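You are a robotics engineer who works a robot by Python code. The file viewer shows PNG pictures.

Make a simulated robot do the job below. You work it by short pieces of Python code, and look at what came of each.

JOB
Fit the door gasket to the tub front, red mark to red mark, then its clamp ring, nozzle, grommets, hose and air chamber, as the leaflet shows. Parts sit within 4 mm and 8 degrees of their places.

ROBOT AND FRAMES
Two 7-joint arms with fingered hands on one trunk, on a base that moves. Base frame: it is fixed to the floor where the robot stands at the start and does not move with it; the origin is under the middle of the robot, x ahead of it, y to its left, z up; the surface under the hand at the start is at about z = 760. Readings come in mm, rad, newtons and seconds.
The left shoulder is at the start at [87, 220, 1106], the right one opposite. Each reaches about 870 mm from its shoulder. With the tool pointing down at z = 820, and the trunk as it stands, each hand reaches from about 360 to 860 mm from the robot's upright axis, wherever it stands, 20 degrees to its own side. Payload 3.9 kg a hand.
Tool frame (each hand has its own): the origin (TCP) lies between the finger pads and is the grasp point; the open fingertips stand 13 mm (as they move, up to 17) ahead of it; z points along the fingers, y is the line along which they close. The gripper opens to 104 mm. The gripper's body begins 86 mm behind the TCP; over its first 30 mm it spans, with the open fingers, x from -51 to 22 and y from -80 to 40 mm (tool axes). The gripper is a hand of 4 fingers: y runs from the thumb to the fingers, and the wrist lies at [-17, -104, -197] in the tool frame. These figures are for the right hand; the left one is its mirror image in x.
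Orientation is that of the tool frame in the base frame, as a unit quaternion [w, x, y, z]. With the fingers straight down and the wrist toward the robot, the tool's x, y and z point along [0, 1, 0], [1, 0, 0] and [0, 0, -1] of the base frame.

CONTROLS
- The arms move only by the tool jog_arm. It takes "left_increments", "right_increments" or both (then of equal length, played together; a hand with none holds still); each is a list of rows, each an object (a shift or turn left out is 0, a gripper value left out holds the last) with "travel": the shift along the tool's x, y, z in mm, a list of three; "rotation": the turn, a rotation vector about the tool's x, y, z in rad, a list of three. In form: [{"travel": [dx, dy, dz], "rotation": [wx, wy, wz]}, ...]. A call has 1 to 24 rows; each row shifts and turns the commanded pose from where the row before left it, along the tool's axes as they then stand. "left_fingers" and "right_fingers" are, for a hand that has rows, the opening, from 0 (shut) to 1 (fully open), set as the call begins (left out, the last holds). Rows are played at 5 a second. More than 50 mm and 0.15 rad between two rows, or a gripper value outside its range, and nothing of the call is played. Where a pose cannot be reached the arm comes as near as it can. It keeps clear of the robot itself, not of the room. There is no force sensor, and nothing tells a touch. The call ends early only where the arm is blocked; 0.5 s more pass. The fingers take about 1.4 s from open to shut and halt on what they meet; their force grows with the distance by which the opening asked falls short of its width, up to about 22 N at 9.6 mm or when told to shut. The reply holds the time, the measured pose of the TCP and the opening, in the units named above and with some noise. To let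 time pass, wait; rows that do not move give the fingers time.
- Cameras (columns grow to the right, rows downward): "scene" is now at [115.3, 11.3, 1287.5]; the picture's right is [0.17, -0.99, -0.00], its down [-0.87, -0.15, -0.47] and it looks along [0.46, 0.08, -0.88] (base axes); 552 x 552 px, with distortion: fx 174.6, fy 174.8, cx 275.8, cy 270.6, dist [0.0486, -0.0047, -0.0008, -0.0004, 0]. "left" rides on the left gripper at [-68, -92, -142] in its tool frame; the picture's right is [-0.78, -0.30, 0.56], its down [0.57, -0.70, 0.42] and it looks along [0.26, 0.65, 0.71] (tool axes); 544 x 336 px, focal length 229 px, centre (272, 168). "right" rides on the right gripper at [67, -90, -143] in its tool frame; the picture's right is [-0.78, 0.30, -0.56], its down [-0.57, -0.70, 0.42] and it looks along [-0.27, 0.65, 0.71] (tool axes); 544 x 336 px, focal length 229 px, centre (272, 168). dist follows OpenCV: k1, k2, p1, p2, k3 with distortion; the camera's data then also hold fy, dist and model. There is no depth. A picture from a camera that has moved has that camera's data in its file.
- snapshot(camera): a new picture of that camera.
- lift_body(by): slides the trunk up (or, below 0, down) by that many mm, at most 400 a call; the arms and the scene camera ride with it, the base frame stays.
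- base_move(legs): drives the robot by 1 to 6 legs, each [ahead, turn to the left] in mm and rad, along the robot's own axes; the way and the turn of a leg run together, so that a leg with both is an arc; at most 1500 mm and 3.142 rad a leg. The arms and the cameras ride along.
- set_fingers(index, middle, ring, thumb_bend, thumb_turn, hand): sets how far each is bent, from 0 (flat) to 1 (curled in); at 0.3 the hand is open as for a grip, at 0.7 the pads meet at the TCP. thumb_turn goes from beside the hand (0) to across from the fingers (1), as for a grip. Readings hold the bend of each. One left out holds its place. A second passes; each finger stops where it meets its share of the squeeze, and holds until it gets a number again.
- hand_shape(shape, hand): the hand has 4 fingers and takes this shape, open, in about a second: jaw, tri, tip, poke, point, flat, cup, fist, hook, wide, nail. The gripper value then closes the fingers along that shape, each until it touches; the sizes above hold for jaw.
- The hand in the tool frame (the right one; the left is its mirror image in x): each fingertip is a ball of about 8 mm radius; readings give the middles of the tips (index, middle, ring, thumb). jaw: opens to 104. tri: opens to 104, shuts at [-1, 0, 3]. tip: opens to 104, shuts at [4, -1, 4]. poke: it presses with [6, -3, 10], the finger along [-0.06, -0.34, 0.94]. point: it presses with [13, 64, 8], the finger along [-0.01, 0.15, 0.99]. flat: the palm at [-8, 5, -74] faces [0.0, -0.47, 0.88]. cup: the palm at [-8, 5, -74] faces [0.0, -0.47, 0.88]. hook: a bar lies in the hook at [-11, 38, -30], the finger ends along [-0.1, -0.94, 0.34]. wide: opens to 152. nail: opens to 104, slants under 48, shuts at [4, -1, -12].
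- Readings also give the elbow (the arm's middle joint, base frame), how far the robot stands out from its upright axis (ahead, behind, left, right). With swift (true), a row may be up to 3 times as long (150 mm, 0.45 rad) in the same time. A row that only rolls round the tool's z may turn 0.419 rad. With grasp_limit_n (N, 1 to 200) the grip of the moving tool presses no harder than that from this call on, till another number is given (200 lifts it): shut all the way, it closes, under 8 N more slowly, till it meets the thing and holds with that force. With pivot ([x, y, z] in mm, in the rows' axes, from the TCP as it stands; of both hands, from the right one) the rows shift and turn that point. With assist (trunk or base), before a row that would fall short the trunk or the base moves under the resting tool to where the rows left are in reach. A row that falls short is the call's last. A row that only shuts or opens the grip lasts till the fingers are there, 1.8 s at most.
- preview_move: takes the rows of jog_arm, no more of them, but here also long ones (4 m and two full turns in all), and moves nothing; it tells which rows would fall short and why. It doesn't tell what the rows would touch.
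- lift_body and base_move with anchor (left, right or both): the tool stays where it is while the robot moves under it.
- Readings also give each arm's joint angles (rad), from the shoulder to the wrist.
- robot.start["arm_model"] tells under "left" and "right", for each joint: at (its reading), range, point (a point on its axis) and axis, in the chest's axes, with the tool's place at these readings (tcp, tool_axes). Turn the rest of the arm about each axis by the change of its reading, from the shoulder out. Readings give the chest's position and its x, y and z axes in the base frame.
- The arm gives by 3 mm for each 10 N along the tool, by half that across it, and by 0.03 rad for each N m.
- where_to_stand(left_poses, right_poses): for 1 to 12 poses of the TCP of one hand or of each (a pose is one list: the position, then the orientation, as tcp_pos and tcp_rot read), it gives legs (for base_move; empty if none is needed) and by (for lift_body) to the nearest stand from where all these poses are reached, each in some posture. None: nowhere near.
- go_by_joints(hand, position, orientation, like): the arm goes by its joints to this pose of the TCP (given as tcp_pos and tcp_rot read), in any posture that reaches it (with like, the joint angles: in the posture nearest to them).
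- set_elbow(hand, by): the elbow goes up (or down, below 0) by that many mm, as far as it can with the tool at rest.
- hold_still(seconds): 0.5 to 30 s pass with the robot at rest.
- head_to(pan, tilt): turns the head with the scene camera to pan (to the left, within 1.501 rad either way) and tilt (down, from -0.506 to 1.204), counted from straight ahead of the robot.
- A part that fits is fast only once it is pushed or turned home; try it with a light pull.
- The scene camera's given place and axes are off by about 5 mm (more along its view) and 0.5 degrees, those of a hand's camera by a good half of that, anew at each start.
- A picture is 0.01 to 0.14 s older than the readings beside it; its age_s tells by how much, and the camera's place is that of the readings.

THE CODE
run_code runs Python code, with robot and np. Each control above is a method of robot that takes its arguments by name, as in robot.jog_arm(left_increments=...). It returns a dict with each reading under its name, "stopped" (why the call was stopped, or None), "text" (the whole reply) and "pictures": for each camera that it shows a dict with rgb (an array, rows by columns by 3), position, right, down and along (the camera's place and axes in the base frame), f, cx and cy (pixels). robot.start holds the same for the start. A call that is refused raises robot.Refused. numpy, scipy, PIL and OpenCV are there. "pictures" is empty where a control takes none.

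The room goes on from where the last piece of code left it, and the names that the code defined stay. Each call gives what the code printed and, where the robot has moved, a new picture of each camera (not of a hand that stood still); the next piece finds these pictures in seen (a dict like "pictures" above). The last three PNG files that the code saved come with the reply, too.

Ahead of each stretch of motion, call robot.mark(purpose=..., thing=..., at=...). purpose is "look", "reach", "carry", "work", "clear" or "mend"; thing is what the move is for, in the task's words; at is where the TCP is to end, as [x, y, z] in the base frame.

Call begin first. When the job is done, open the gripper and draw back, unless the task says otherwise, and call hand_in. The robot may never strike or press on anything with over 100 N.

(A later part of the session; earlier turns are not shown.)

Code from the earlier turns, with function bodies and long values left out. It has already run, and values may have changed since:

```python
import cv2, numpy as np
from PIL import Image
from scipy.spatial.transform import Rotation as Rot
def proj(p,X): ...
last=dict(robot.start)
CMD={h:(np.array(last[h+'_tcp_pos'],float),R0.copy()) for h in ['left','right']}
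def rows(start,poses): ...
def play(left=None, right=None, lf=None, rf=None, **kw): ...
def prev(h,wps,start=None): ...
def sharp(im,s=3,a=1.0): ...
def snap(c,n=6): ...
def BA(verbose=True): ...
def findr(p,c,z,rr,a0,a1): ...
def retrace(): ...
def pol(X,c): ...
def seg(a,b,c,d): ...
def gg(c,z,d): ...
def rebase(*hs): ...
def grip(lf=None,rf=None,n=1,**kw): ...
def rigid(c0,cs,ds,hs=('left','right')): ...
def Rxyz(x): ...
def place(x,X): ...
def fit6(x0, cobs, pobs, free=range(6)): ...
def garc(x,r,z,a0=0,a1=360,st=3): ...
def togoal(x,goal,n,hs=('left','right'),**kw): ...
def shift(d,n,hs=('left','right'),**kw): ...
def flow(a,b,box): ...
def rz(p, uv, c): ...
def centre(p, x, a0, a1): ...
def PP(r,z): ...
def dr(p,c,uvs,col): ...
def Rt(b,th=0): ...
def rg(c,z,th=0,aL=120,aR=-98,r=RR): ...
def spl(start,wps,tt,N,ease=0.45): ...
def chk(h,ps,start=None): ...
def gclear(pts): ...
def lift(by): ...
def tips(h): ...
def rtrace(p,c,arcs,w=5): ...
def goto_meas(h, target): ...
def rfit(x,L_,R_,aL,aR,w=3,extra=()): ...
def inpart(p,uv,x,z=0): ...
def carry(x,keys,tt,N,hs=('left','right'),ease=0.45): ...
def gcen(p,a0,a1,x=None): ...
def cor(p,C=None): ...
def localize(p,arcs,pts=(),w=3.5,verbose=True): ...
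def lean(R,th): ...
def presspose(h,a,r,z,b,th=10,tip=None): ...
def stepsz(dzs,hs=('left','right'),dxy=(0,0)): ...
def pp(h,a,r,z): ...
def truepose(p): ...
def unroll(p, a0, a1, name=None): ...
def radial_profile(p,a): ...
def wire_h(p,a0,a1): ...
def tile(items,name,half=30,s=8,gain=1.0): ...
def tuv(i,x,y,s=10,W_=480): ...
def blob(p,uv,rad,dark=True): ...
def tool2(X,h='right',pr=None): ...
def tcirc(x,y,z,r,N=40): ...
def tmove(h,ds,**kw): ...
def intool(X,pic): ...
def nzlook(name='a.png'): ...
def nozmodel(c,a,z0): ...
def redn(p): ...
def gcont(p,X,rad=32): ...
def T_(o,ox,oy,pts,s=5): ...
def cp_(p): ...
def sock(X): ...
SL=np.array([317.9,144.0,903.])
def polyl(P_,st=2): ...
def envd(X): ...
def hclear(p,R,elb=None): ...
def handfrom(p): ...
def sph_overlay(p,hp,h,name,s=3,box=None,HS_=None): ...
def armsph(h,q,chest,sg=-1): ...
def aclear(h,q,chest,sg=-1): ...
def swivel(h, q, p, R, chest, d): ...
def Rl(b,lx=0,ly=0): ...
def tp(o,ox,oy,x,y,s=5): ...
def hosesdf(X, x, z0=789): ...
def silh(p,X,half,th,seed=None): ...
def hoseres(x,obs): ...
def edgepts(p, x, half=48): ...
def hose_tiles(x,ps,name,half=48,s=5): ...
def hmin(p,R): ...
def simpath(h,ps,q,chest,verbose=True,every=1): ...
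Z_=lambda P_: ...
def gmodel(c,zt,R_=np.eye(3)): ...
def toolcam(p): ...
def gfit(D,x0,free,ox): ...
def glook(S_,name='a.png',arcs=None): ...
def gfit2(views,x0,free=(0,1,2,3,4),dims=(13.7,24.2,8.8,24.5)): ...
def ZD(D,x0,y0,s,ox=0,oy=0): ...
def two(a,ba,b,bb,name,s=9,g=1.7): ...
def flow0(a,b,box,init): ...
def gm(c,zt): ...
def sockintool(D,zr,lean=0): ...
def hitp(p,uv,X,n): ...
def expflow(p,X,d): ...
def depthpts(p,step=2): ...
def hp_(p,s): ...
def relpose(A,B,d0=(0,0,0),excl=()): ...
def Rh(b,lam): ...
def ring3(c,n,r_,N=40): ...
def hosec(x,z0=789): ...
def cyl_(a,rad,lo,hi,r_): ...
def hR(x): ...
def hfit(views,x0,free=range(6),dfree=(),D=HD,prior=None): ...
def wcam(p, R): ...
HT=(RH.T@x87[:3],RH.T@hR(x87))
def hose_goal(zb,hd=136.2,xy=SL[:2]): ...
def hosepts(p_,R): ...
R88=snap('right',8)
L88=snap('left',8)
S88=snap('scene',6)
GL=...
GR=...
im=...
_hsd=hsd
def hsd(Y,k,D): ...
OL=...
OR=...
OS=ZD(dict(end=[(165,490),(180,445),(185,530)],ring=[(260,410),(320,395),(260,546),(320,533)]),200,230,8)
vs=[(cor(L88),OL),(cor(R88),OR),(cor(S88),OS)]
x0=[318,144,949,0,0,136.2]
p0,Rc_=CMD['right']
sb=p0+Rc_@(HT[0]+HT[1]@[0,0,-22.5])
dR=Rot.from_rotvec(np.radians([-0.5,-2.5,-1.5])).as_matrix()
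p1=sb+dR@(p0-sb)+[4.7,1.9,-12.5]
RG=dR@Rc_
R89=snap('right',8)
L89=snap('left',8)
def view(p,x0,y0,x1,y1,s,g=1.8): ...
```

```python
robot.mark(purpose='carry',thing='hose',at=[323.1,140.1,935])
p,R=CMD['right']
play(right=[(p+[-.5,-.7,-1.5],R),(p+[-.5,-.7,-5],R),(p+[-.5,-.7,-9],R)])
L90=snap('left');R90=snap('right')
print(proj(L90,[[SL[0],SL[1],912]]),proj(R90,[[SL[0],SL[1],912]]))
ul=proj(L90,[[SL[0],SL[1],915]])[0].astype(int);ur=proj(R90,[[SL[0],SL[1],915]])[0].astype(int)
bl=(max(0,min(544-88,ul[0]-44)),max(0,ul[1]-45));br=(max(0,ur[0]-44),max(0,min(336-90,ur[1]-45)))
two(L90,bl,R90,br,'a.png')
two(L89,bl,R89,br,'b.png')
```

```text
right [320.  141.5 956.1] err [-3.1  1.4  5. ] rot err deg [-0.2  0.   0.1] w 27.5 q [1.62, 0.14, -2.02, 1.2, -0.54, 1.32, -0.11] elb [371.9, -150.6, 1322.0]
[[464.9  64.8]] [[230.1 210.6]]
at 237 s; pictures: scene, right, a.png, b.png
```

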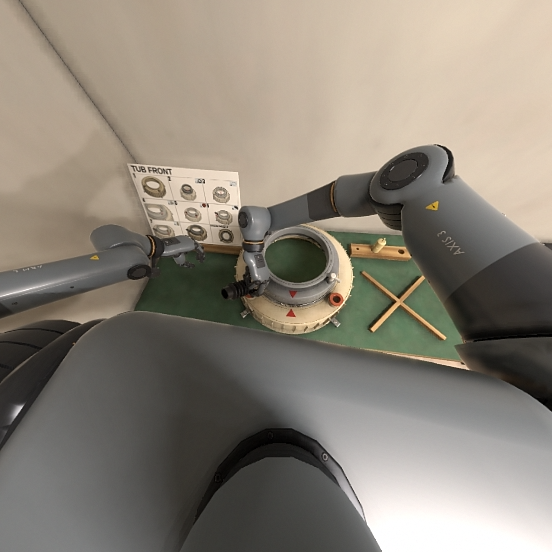

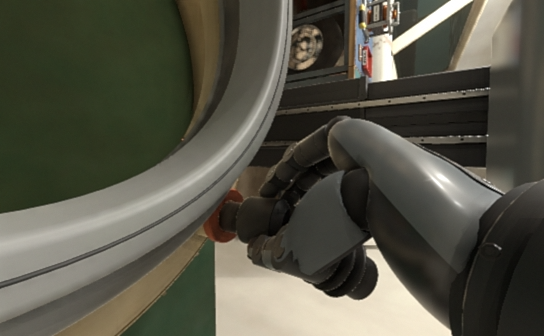

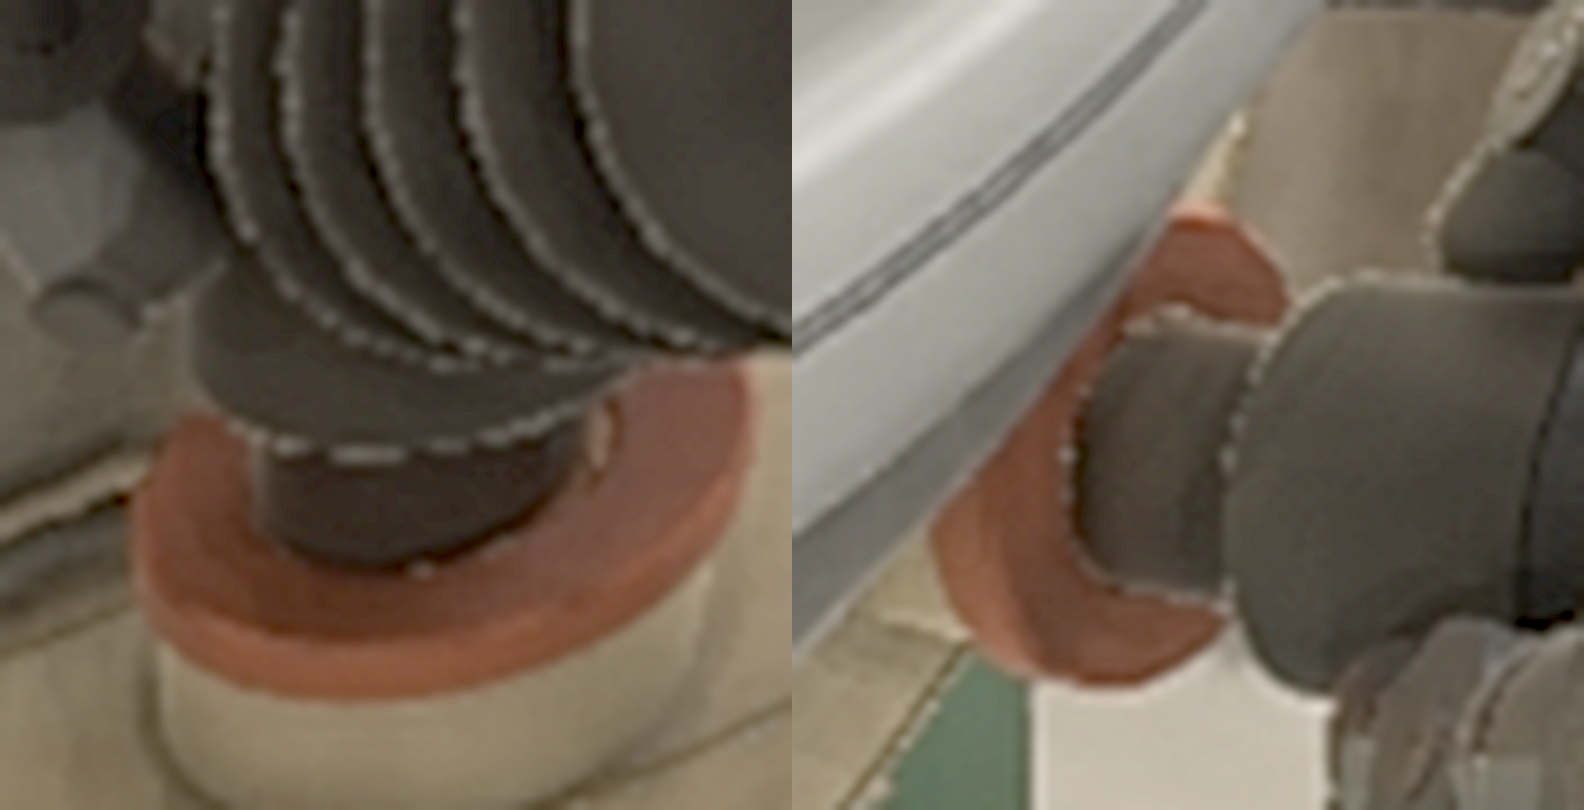

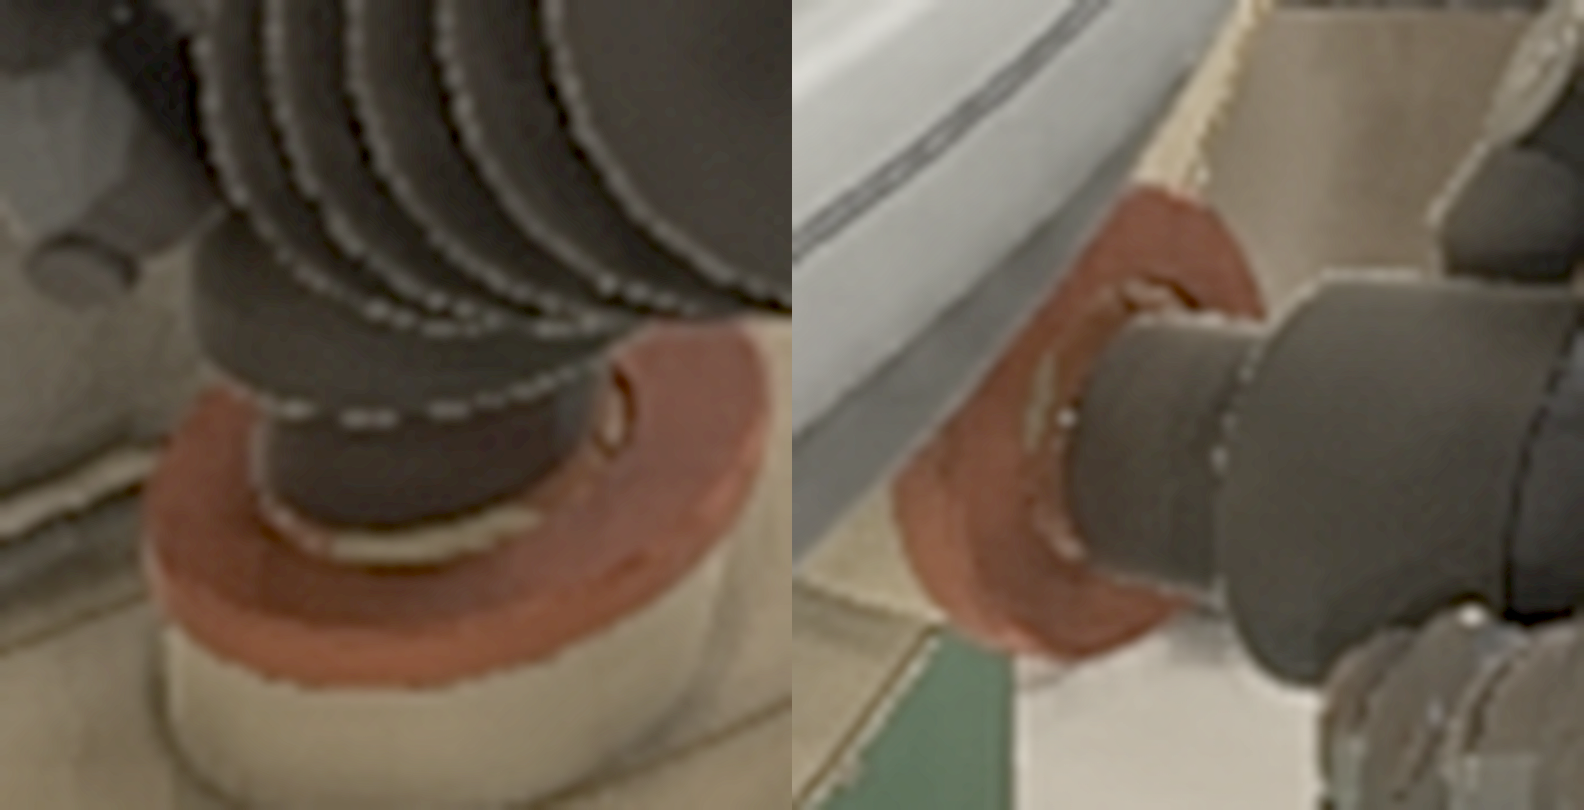

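```python
L90=snap('left',12);R90=snap('right',12)
def big(p,x0,y0,w,h,s,name,g=1.9):
    im=view(p,x0,y0,x0+w,y0+h,s,g).copy()
    for x in range((x0+4)//5*5,x0+w,5):
        X=int((x-x0+.5)*s);cv2.line(im,(X,0),(X,8),(0,255,255),1)
        if x%10==0: cv2.putText(im,str(x),(X-14,22),0,.45,(0,255,255),1)
    for y in range((y0+4)//5*5,y0+h,5):
        Y=int((y-y0+.5)*s);cv2.line(im,(0,Y),(8,Y),(0,255,255),1)
        if y%10==0: cv2.putText(im,str(y),(10,Y+5),0,.45,(0,255,255),1)
    Image.fromarray(im).save(name)
big(L90,430,45,80,60,16,'a.png');big(R90,195,180,64,70,16,'b.png')
```

```text
at 237 s; pictures: a.png, b.png
```

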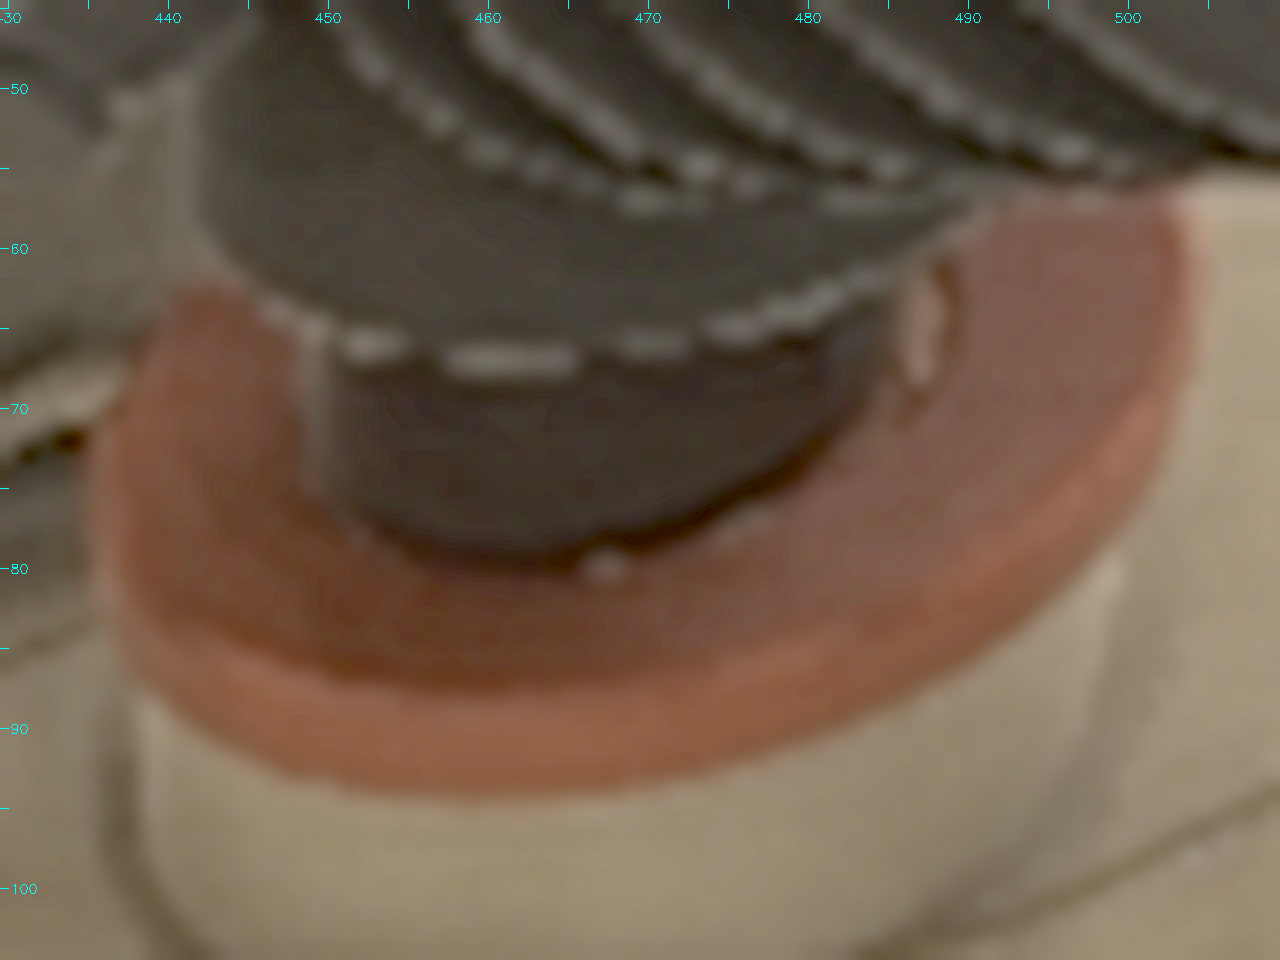

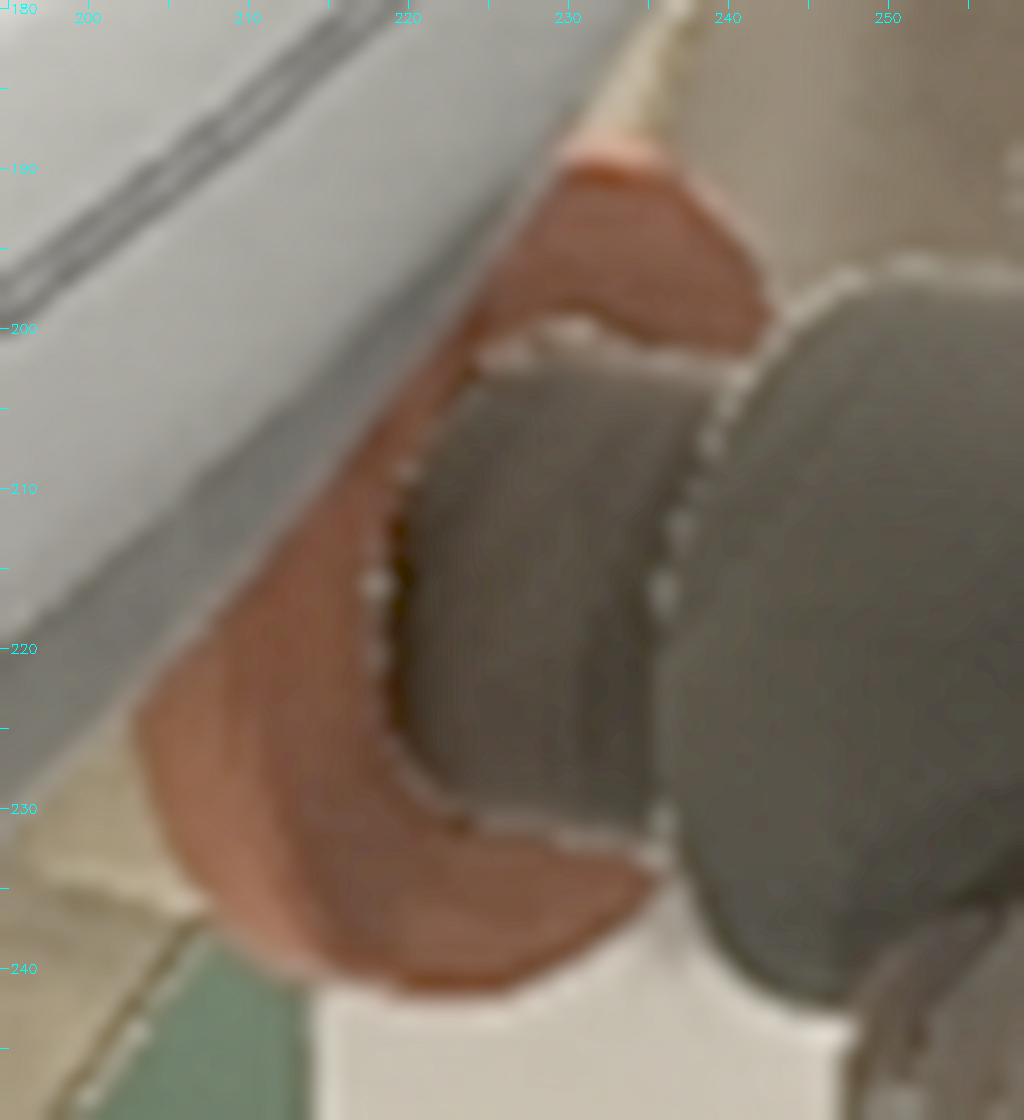

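```python
p,R=CMD['right']
play(right=[(p+[-.6,0,4],R),(p+[-1.8,0,5],R),(p+[-1.8,0,4],R),(p+[-1.8,0,1],R),(p+[-1.8,0,-2],R)])
L91=snap('left',8);R91=snap('right',8)
big(L91,430,45,80,60,12,'a.png');big(R91,195,180,64,70,12,'b.png')
```

```text
right [319.5 140.6 950.9] err [-1.8  0.5  1.8] rot err deg [-0.3 -0.   0.1] w 27.5 q [1.61, 0.14, -2.03, 1.2, -0.54, 1.31, -0.11] elb [372.5, -148.2, 1317.1]
at 238 s; pictures: scene, right, a.png, b.png
```

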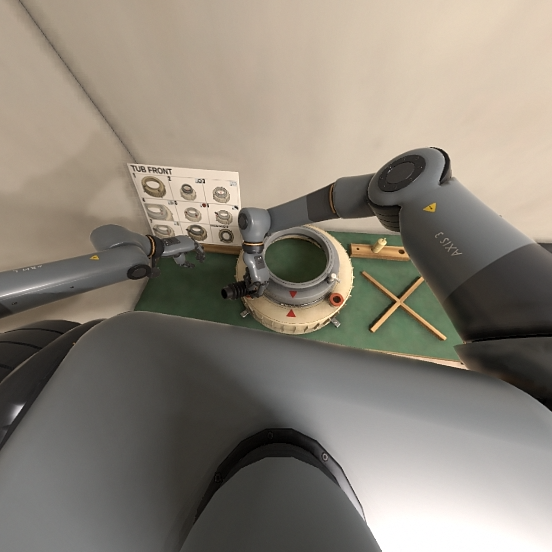

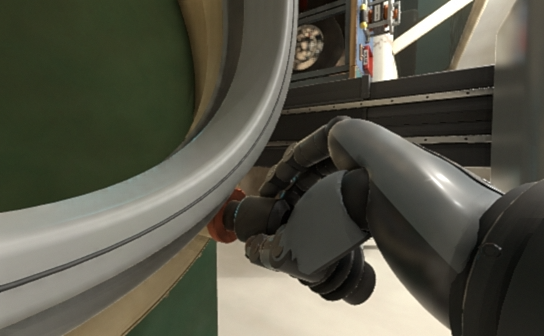

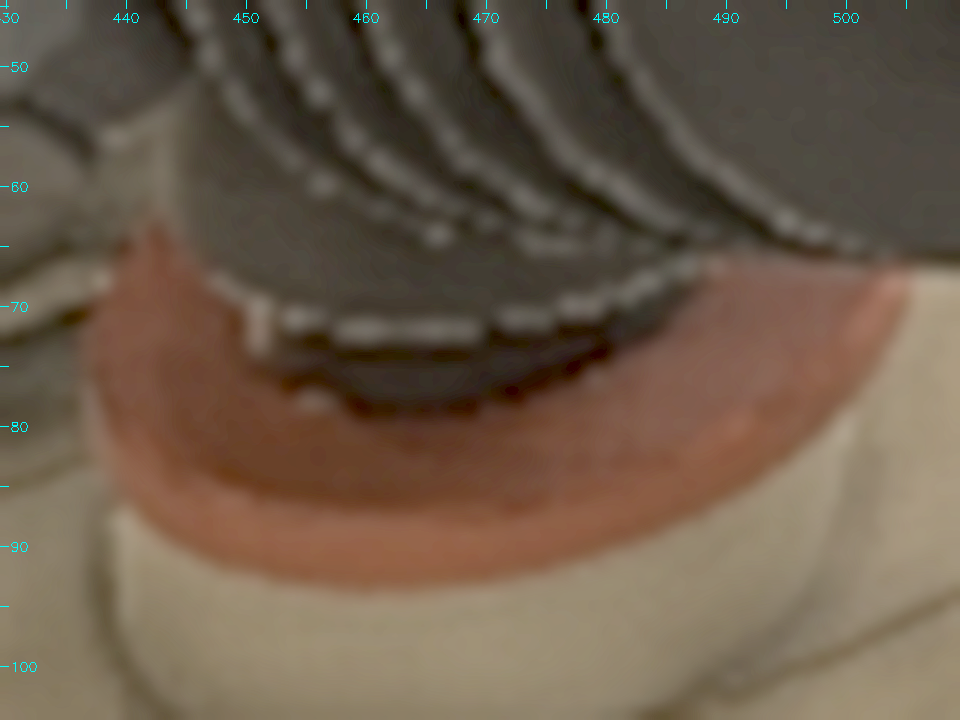

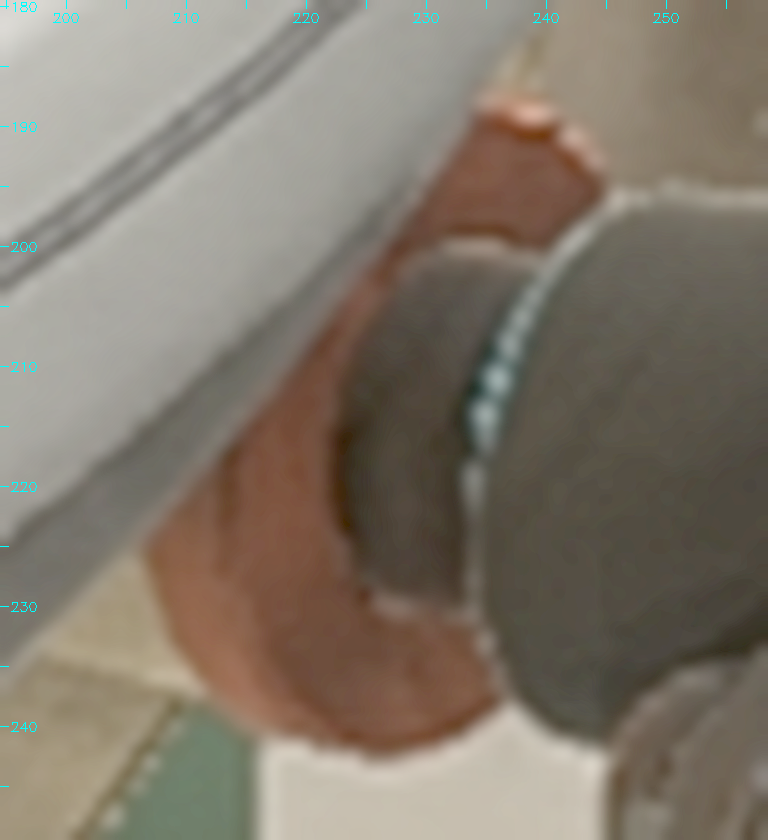

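```python
stepsz([-4,-8,-11,-13.5],hs=('right',))
L92=snap('left',8);R92=snap('right',8)
big(L92,420,40,100,70,12,'a.png');big(R92,200,180,74,70,12,'b.png')
```

```text
right [318.6 139.6 937. ] err [-2.7 -0.5  1.4] rot err deg [-0.4 -0.1  0. ] w 27.5 q [1.6, 0.12, -2.06, 1.18, -0.52, 1.3, -0.13] elb [371.6, -141.8, 1306.6]
at 240 s; pictures: scene, right, a.png, b.png
```

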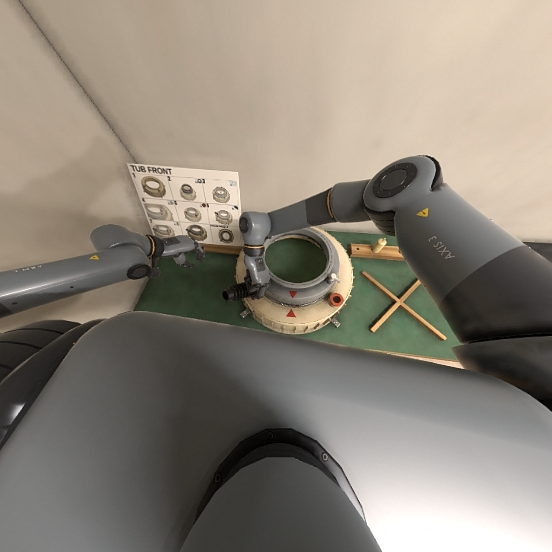

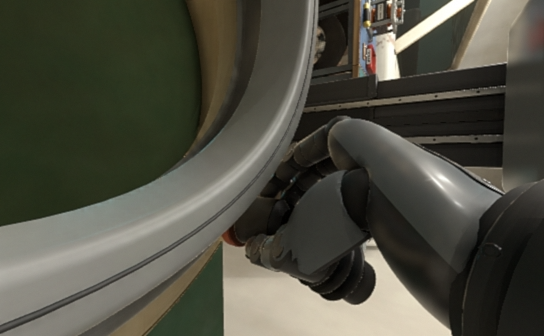

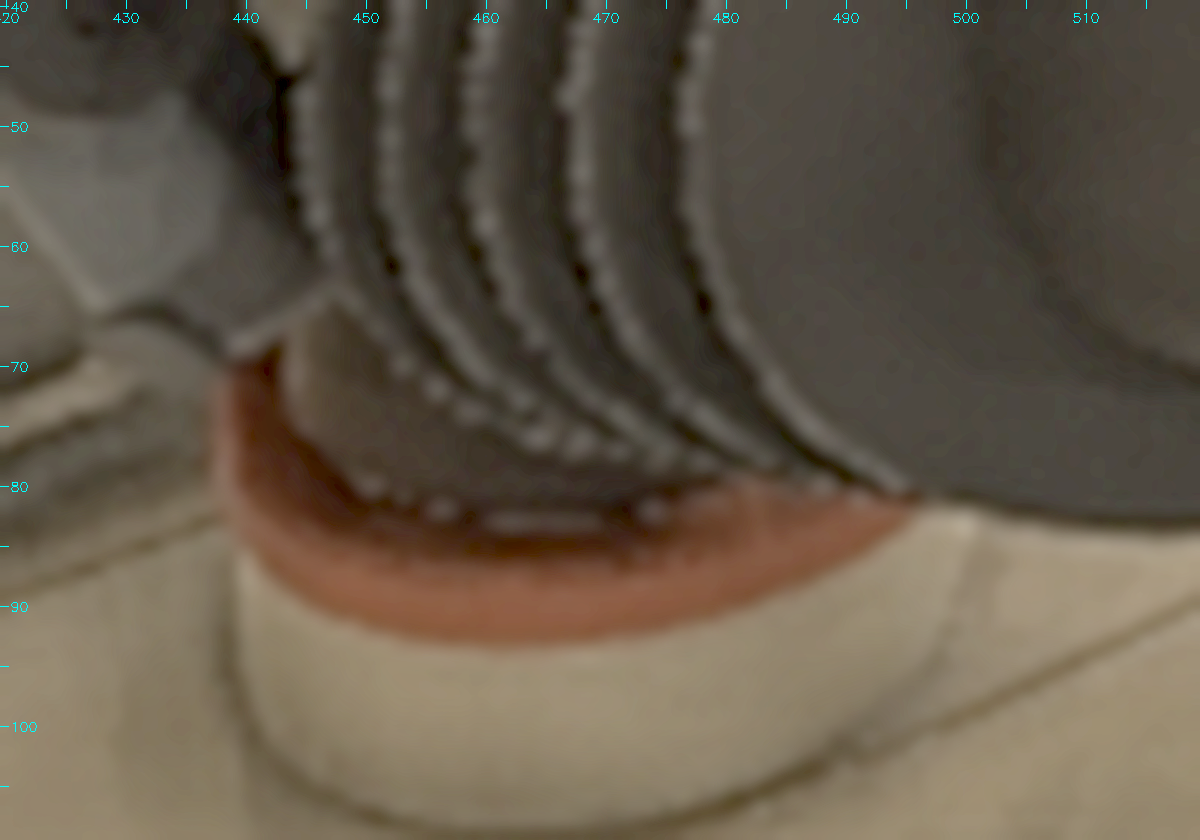

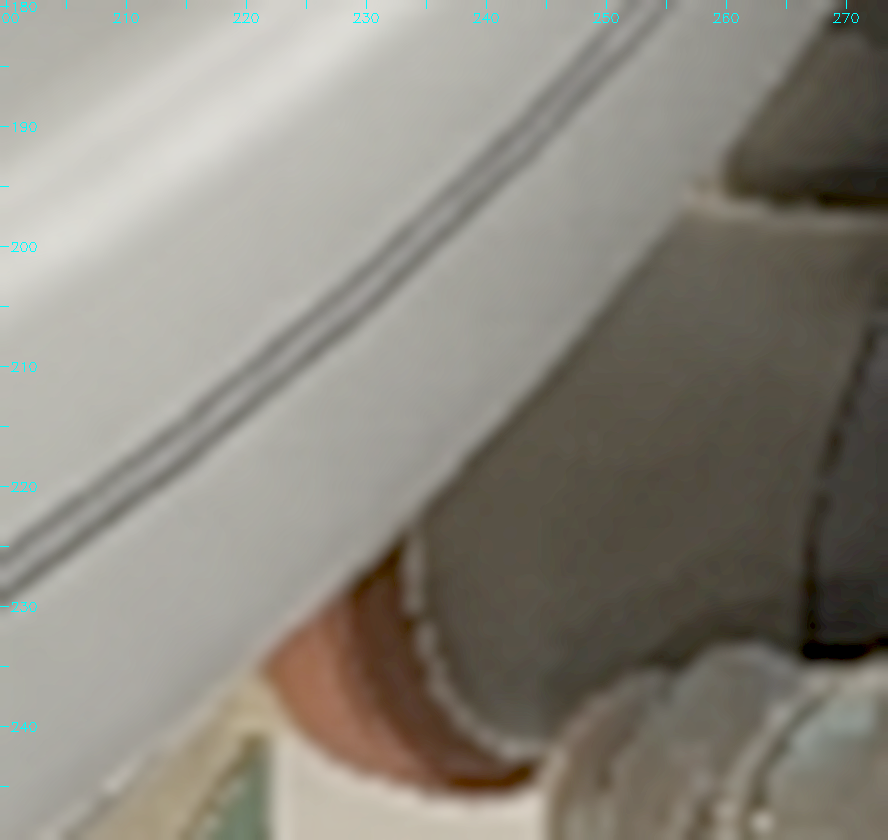

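```python
robot.mark(purpose='work',thing='hose',at=[321.3,140.1,928])
stepsz([-2,-4,-6,-8,-8],hs=('right',))
L93=snap('left',8);R93=snap('right',8)
big(L93,420,40,100,70,12,'a.png');big(R93,200,180,74,70,12,'b.png')
print(relpose(R92,R93,(0,0,-2)))
```

```text
right [320.3 139.6 934.3] err [-1.  -0.5  6.7] rot err deg [-0.1  0.2  0. ] w 28.2 q [1.6, 0.11, -2.06, 1.16, -0.52, 1.3, -0.14] elb [371.9, -143.2, 1302.7]
[-0.6 -2.8 -2.8  0.   0.1  0.6]
at 241 s; pictures: scene, a.png, b.png
```

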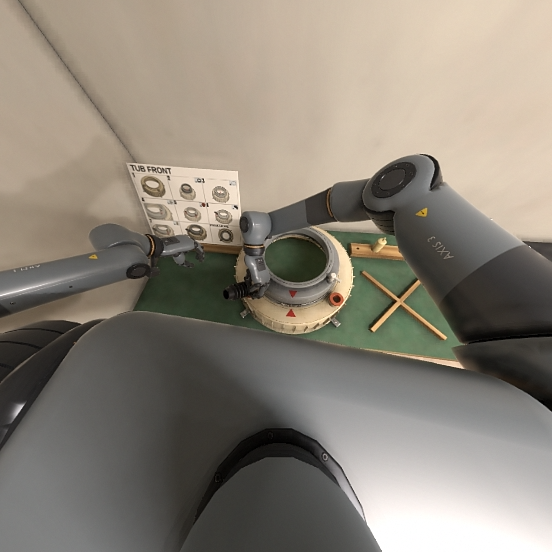

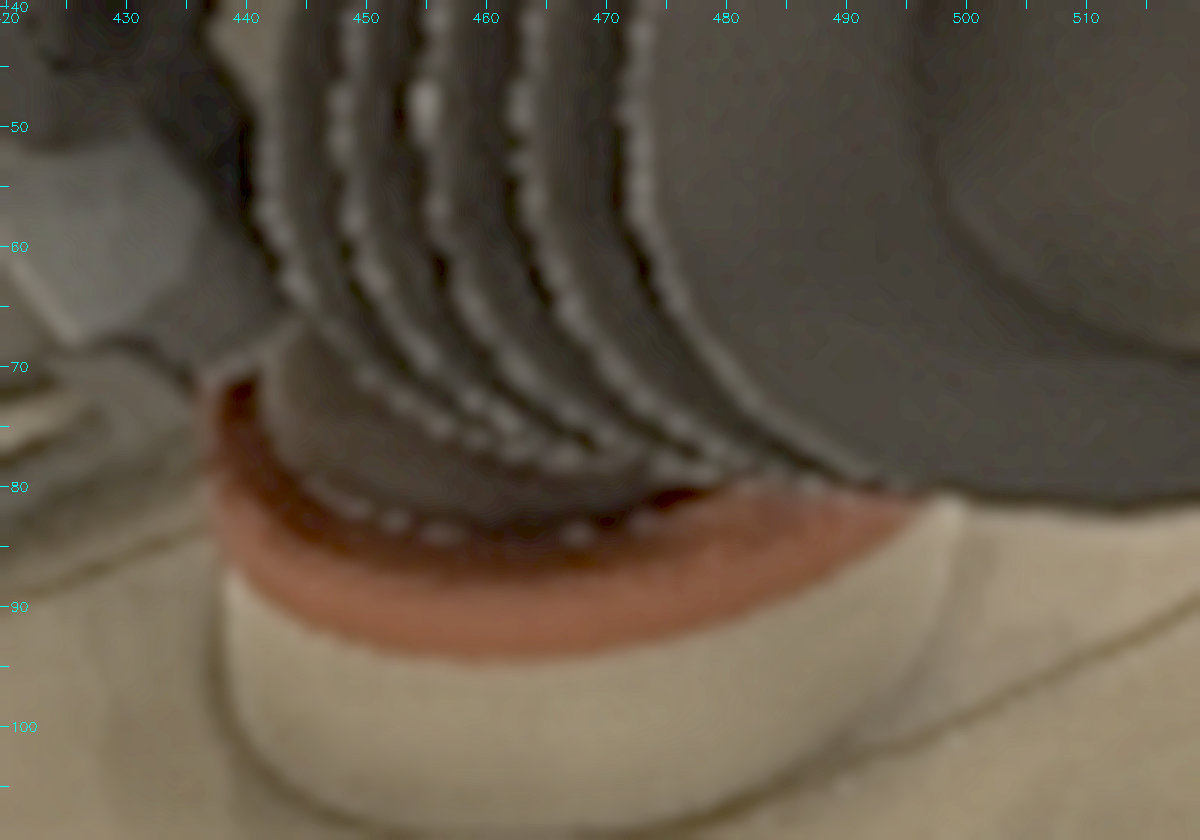

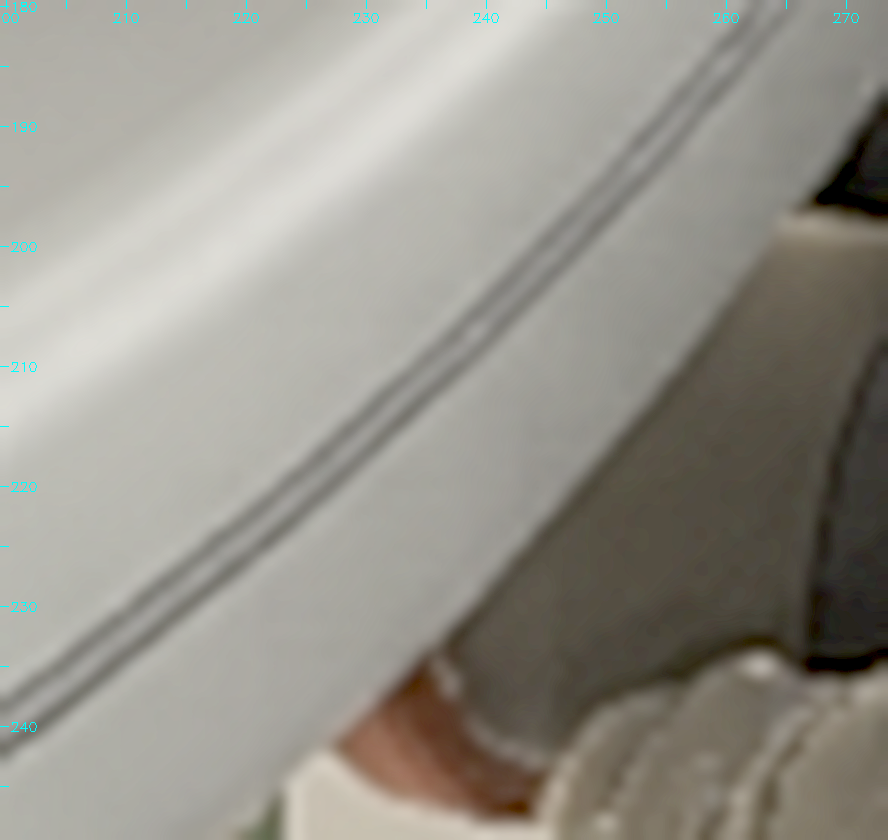

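```python
stepsz([3,6,8,9.5,11],hs=('right',))
L94=snap('left',8);R94=snap('right',8)
big(L94,420,40,100,70,12,'a.png');big(R94,200,180,74,70,12,'b.png')
print(relpose(R92,R94,(0,0,1)))
for a,b in ((L92,L93),(L92,L94)):
    print('socket',flow0(a,b,(435,88,500,112),(0,0)),'hose',flow0(a,b,(448,42,490,70),(0,0)))
```

```text
right [320.6 139.8 936.3] err [-0.7 -0.3 -2.3] rot err deg [-0.5 -0.1  0.1] w 27.7 q [1.6, 0.12, -2.06, 1.18, -0.53, 1.3, -0.13] elb [369.4, -140.2, 1310.3]
[ 0.1 -2.1 -1.5 -0.3 -0.1  0.6]
Traceback (most recent call last):
  File "code179", line 6, in <module>
    print('socket',flow0(a,b,(435,88,500,112),(0,0)),'hose',flow0(a,b,(448,42,490,70),(0,0)))
                                                            ~~~~~^^^^^^^^^^^^^^^^^^^^^^^^^^^
  File "code124", line 5, in flow0
    cc_,M=cv2.findTransformECC(A_[y0:y1,x0:x1],B_,M,cv2.MOTION_TRANSLATION,(3,100,1e-5),None,3)
          ~~~~~~~~~~~~~~~~~~~~^^^^^^^^^^^^^^^^^^^^^^^^^^^^^^^^^^^^^^^^^^^^^^^^^^^^^^^^^^^^^^^^^
cv2.error: OpenCV(4.12.0) /io/opencv/modules/video/src/ecc.cpp:589: error: (-7:Iterations do not converge) The algorithm stopped before its convergence. The correlation is going to be minimized. Images may be uncorrelated or non-overlapped in function 'findTransformECC'
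at 242 s; pictures: scene, a.png, b.png
```

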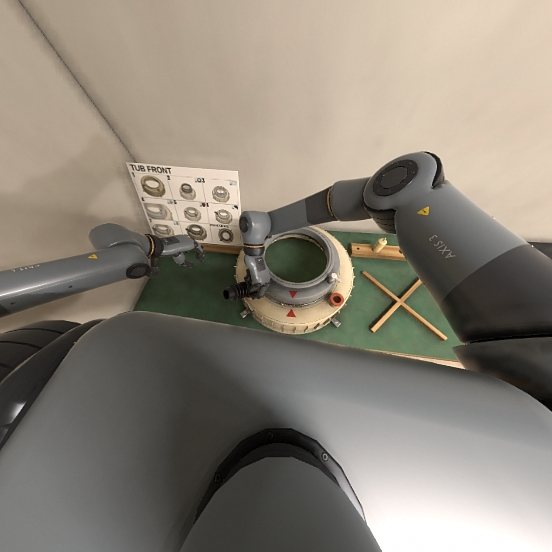

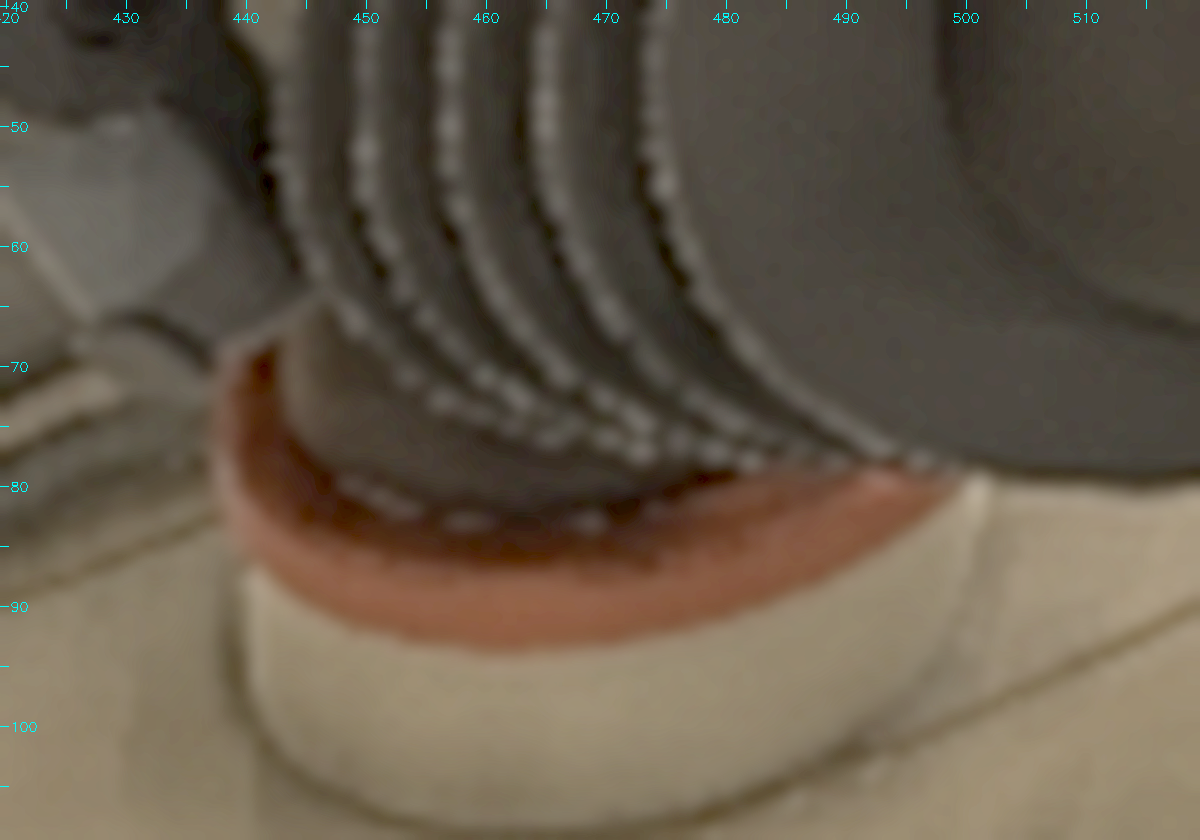

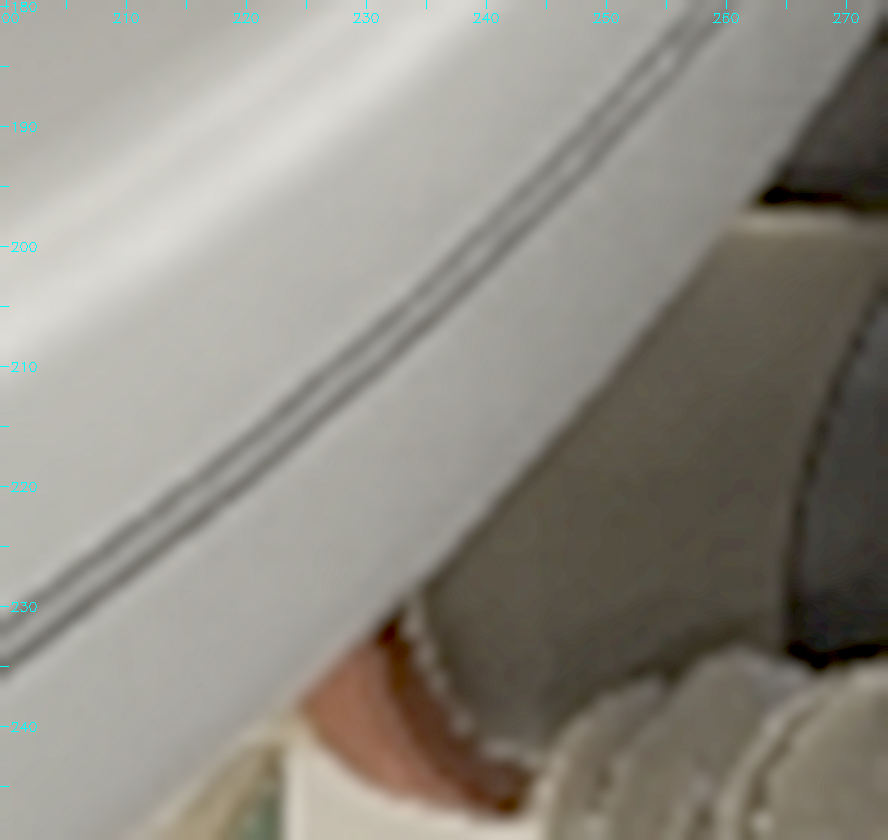

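```python
p0,R_=CMD['right'];p0=np.array([322.3,139.8,934.0])
print(np.round(R_,3))
zt=R_[:,2]
def bl(R):
    y=R[:,1];return np.degrees(np.arctan2(y[1],y[0]))
print(bl(R_))
GCH=np.array([668.3,-375,845.])
def RR(b,fr):  # heading b with fraction of lean kept
    Rl=Rt(225).T@R_; return Rt(b)@Rot.from_rotvec(Rot.from_matrix(Rl).as_rotvec()*fr).as_matrix()
start=(p0,R_)
wps=[(p0+[2,-4,18],R_),(p0+[14,-22,65],R_),(np.array([390,50,1075.]),RR(195,.7)),(np.array([500,-120,1090.]),RR(115,.25)),(np.array([610,-300,1030.]),RR(30,0)),(np.array([660,-370,935.]),Rt(-12)),(GCH+[2,0,60],Rt(-15))]
tt=[0,.06,.14,.3,.55,.8,.95,1]
W=spl(start,wps,tt,46,ease=0.3)
rr=rows(start,W);print(max(np.linalg.norm(r['travel']) for r in rr),max(np.linalg.norm(r['rotation']) for r in rr))
q=simpath('right',W,last['right_joint angles'],last['chest position'],every=2)
prev('right',W[1::2][:24])
```

```text
[[ 0.6 -0.7 -0.3]
 [-0.5 -0.7  0.5]
 [-0.5 -0.1 -0.8]]
-134.93072708100237
22.596695268343552 0.14900983836454404
0 [322. 139. 937.] e 0.0 mg 0.53 kn1 8 [1.6, 0.1, -2.0, 1.2, -0.6, 1.3, -0.1] [ 374. -149. 1302.]
2 [324. 137. 948.] e 0.0 mg 0.57 kn1 15 [1.5, 0.2, -2.0, 1.2, -0.6, 1.4, -0.1] [ 376. -160. 1299.]
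4 [327. 132. 965.] e 0.0 mg 0.62 kn1 25 [1.5, 0.2, -1.9, 1.2, -0.7, 1.4, -0.0] [ 378. -172. 1303.]
6 [333. 122. 990.] e 0.0 mg 0.58 kn1 28 [1.6, 0.3, -1.8, 1.3, -0.7, 1.4, -0.0] [ 381. -188. 1313.]
8 [ 343.  109. 1014.] e 0.0 mg 0.58 tipt 37 [1.6, 0.4, -1.8, 1.4, -0.7, 1.4, 0.1] [ 383. -211. 1326.]
10 [ 356.   92. 1040.] e 0.0 mg 0.61 tipf 51 [1.6, 0.5, -1.8, 1.4, -0.7, 1.4, 0.2] [ 383. -239. 1342.]
12 [ 373.   72. 1063.] e 0.0 mg 0.62 tipf 71 [1.6, 0.6, -1.7, 1.5, -0.7, 1.4, 0.4] [ 378. -268. 1357.]
14 [ 391.   48. 1075.] e 0.0 mg 0.65 tipf 83 [1.6, 0.7, -1.7, 1.6, -0.7, 1.4, 0.5] [ 371. -295. 1366.]
16 [ 411.   21. 1080.] e 0.0 mg 0.72 tipf 93 [1.6, 0.8, -1.7, 1.6, -0.7, 1.3, 0.7] [ 358. -331. 1366.]
18 [ 432.  -12. 1084.] e 0.0 mg 0.78 tipf 108 [1.5, 0.9, -1.7, 1.7, -0.7, 1.2, 0.9] [ 341. -365. 1366.]
20 [ 455.  -47. 1087.] e 0.0 mg 0.84 tipt 111 [1.5, 1.1, -1.7, 1.7, -0.7, 1.2, 1.0] [ 320. -395. 1368.]
22 [ 477.  -84. 1089.] e 0.0 mg 0.83 tipt 101 [1.5, 1.2, -1.7, 1.7, -0.7, 1.1, 1.2] [ 299. -418. 1370.]
24 [ 500. -120. 1090.] e 0.0 mg 0.83 tipf 100 [1.4, 1.3, -1.7, 1.7, -0.7, 1.0, 1.4] [ 281. -435. 1373.]
26 [ 522. -156. 1087.] e 0.0 mg 0.84 tipf 96 [1.4, 1.4, -1.6, 1.7, -0.7, 0.9, 1.6] [ 259. -453. 1371.]
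28 [ 545. -194. 1078.] e 0.0 mg 0.86 tipf 100 [1.3, 1.4, -1.6, 1.7, -0.7, 0.8, 1.8] [ 241. -465. 1368.]
30 [ 567. -231. 1065.] e 0.0 mg 0.89 tipf 121 [1.3, 1.5, -1.6, 1.6, -0.8, 0.7, 2.0] [ 230. -471. 1366.]
32 [ 587. -265. 1050.] e 0.0 mg 0.82 tipf 148 [1.3, 1.5, -1.7, 1.6, -0.8, 0.6, 2.2] [ 226. -473. 1365.]
34 [ 606. -294. 1034.] e 0.0 mg 0.52 tipf 163 [1.3, 1.5, -1.8, 1.5, -0.9, 0.5, 2.5] [ 231. -471. 1368.]
36 [ 622. -319. 1014.] e 0.0 mg 0.23 tipt 167 [1.4, 1.4, -1.9, 1.5, -1.0, 0.4, 2.8] [ 242. -463. 1373.]
38 [ 637. -343.  987.] e 1.2 mg 0.02 tipt 165 [1.6, 1.3, -2.2, 1.4, -0.9, 0.2, 3.0] [ 269. -442. 1388.]
40 [ 650. -360.  959.] e 30.2 mg 0.02 tipt 160 [1.7, 1.1, -2.5, 1.4, -0.5, 0.0, 2.9] [ 305. -404. 1402.]
42 [ 660. -370.  935.] e 55.8 mg 0.02 tipt 151 [1.7, 1.0, -2.5, 1.5, 0.3, -0.2, 2.4] [ 320. -389. 1391.]
44 [ 667. -374.  914.] e 0.0 mg 0.18 tipt 159 [1.5, 1.1, -2.4, 1.4, 0.5, -0.3, 2.0] [ 313. -406. 1354.]
45 [ 670. -375.  905.] e 0.0 mg 0.31 tipt 158 [1.4, 1.1, -2.3, 1.4, 0.6, -0.3, 1.9] [ 309. -411. 1336.]
worst 101.6 0.02 8.0
every row is in reach
right fingertips at the last pose, as now bent (base frame): [[689.0, -370.0, 902.0], [685.0, -389.0, 903.0], [657.0, -402.0, 970.0], [642.0, -367.0, 903.0]]
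at 242 s; pictures: scene
```

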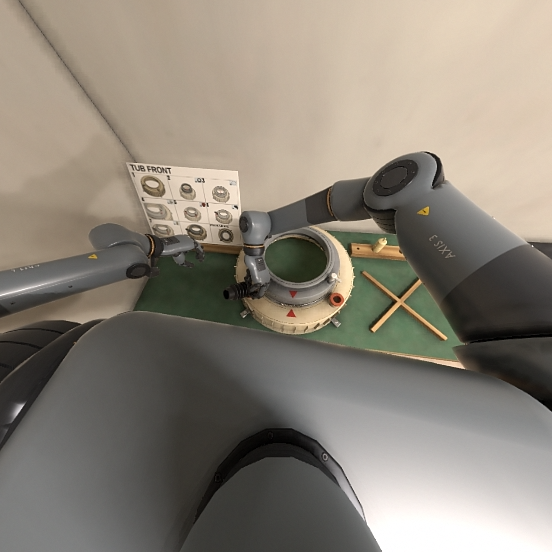

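```python
robot.mark(purpose='clear',thing='hose',at=[336,118,999])
play(right=[(p0+[-.3,0,2],R_),(p0,R_)])
grip(rf=0.56,n=2)
L95=snap('left',8);R95=snap('right',8)
big(L95,400,0,144,115,8,'a.png');big(R95,200,110,200,200,5,'b.png')
```

```text
right [320.8 139.8 935.8] err [-1.5  0.   1.8] rot err deg [-0.3  0.1  0.2] w 27.7 q [1.6, 0.12, -2.06, 1.17, -0.53, 1.31, -0.13] elb [370.1, -144.5, 1308.0]
right [319.9 141.  936.3] err [-2.4  1.2  2.3] rot err deg [-0.2 -0.1  0.1] w 56.5 q [1.6, 0.11, -2.06, 1.17, -0.52, 1.3, -0.13] elb [371.3, -141.3, 1307.3]
[[10.1, 35.7, 4.0], [-10.9, 36.0, 2.4], [-29.1, -7.5, -53.9], [0.3, -38.1, 3.5]] [0.48, 0.48, 0.95, 0.49, 0.99]
at 244 s; pictures: scene, right, a.png, b.png
```

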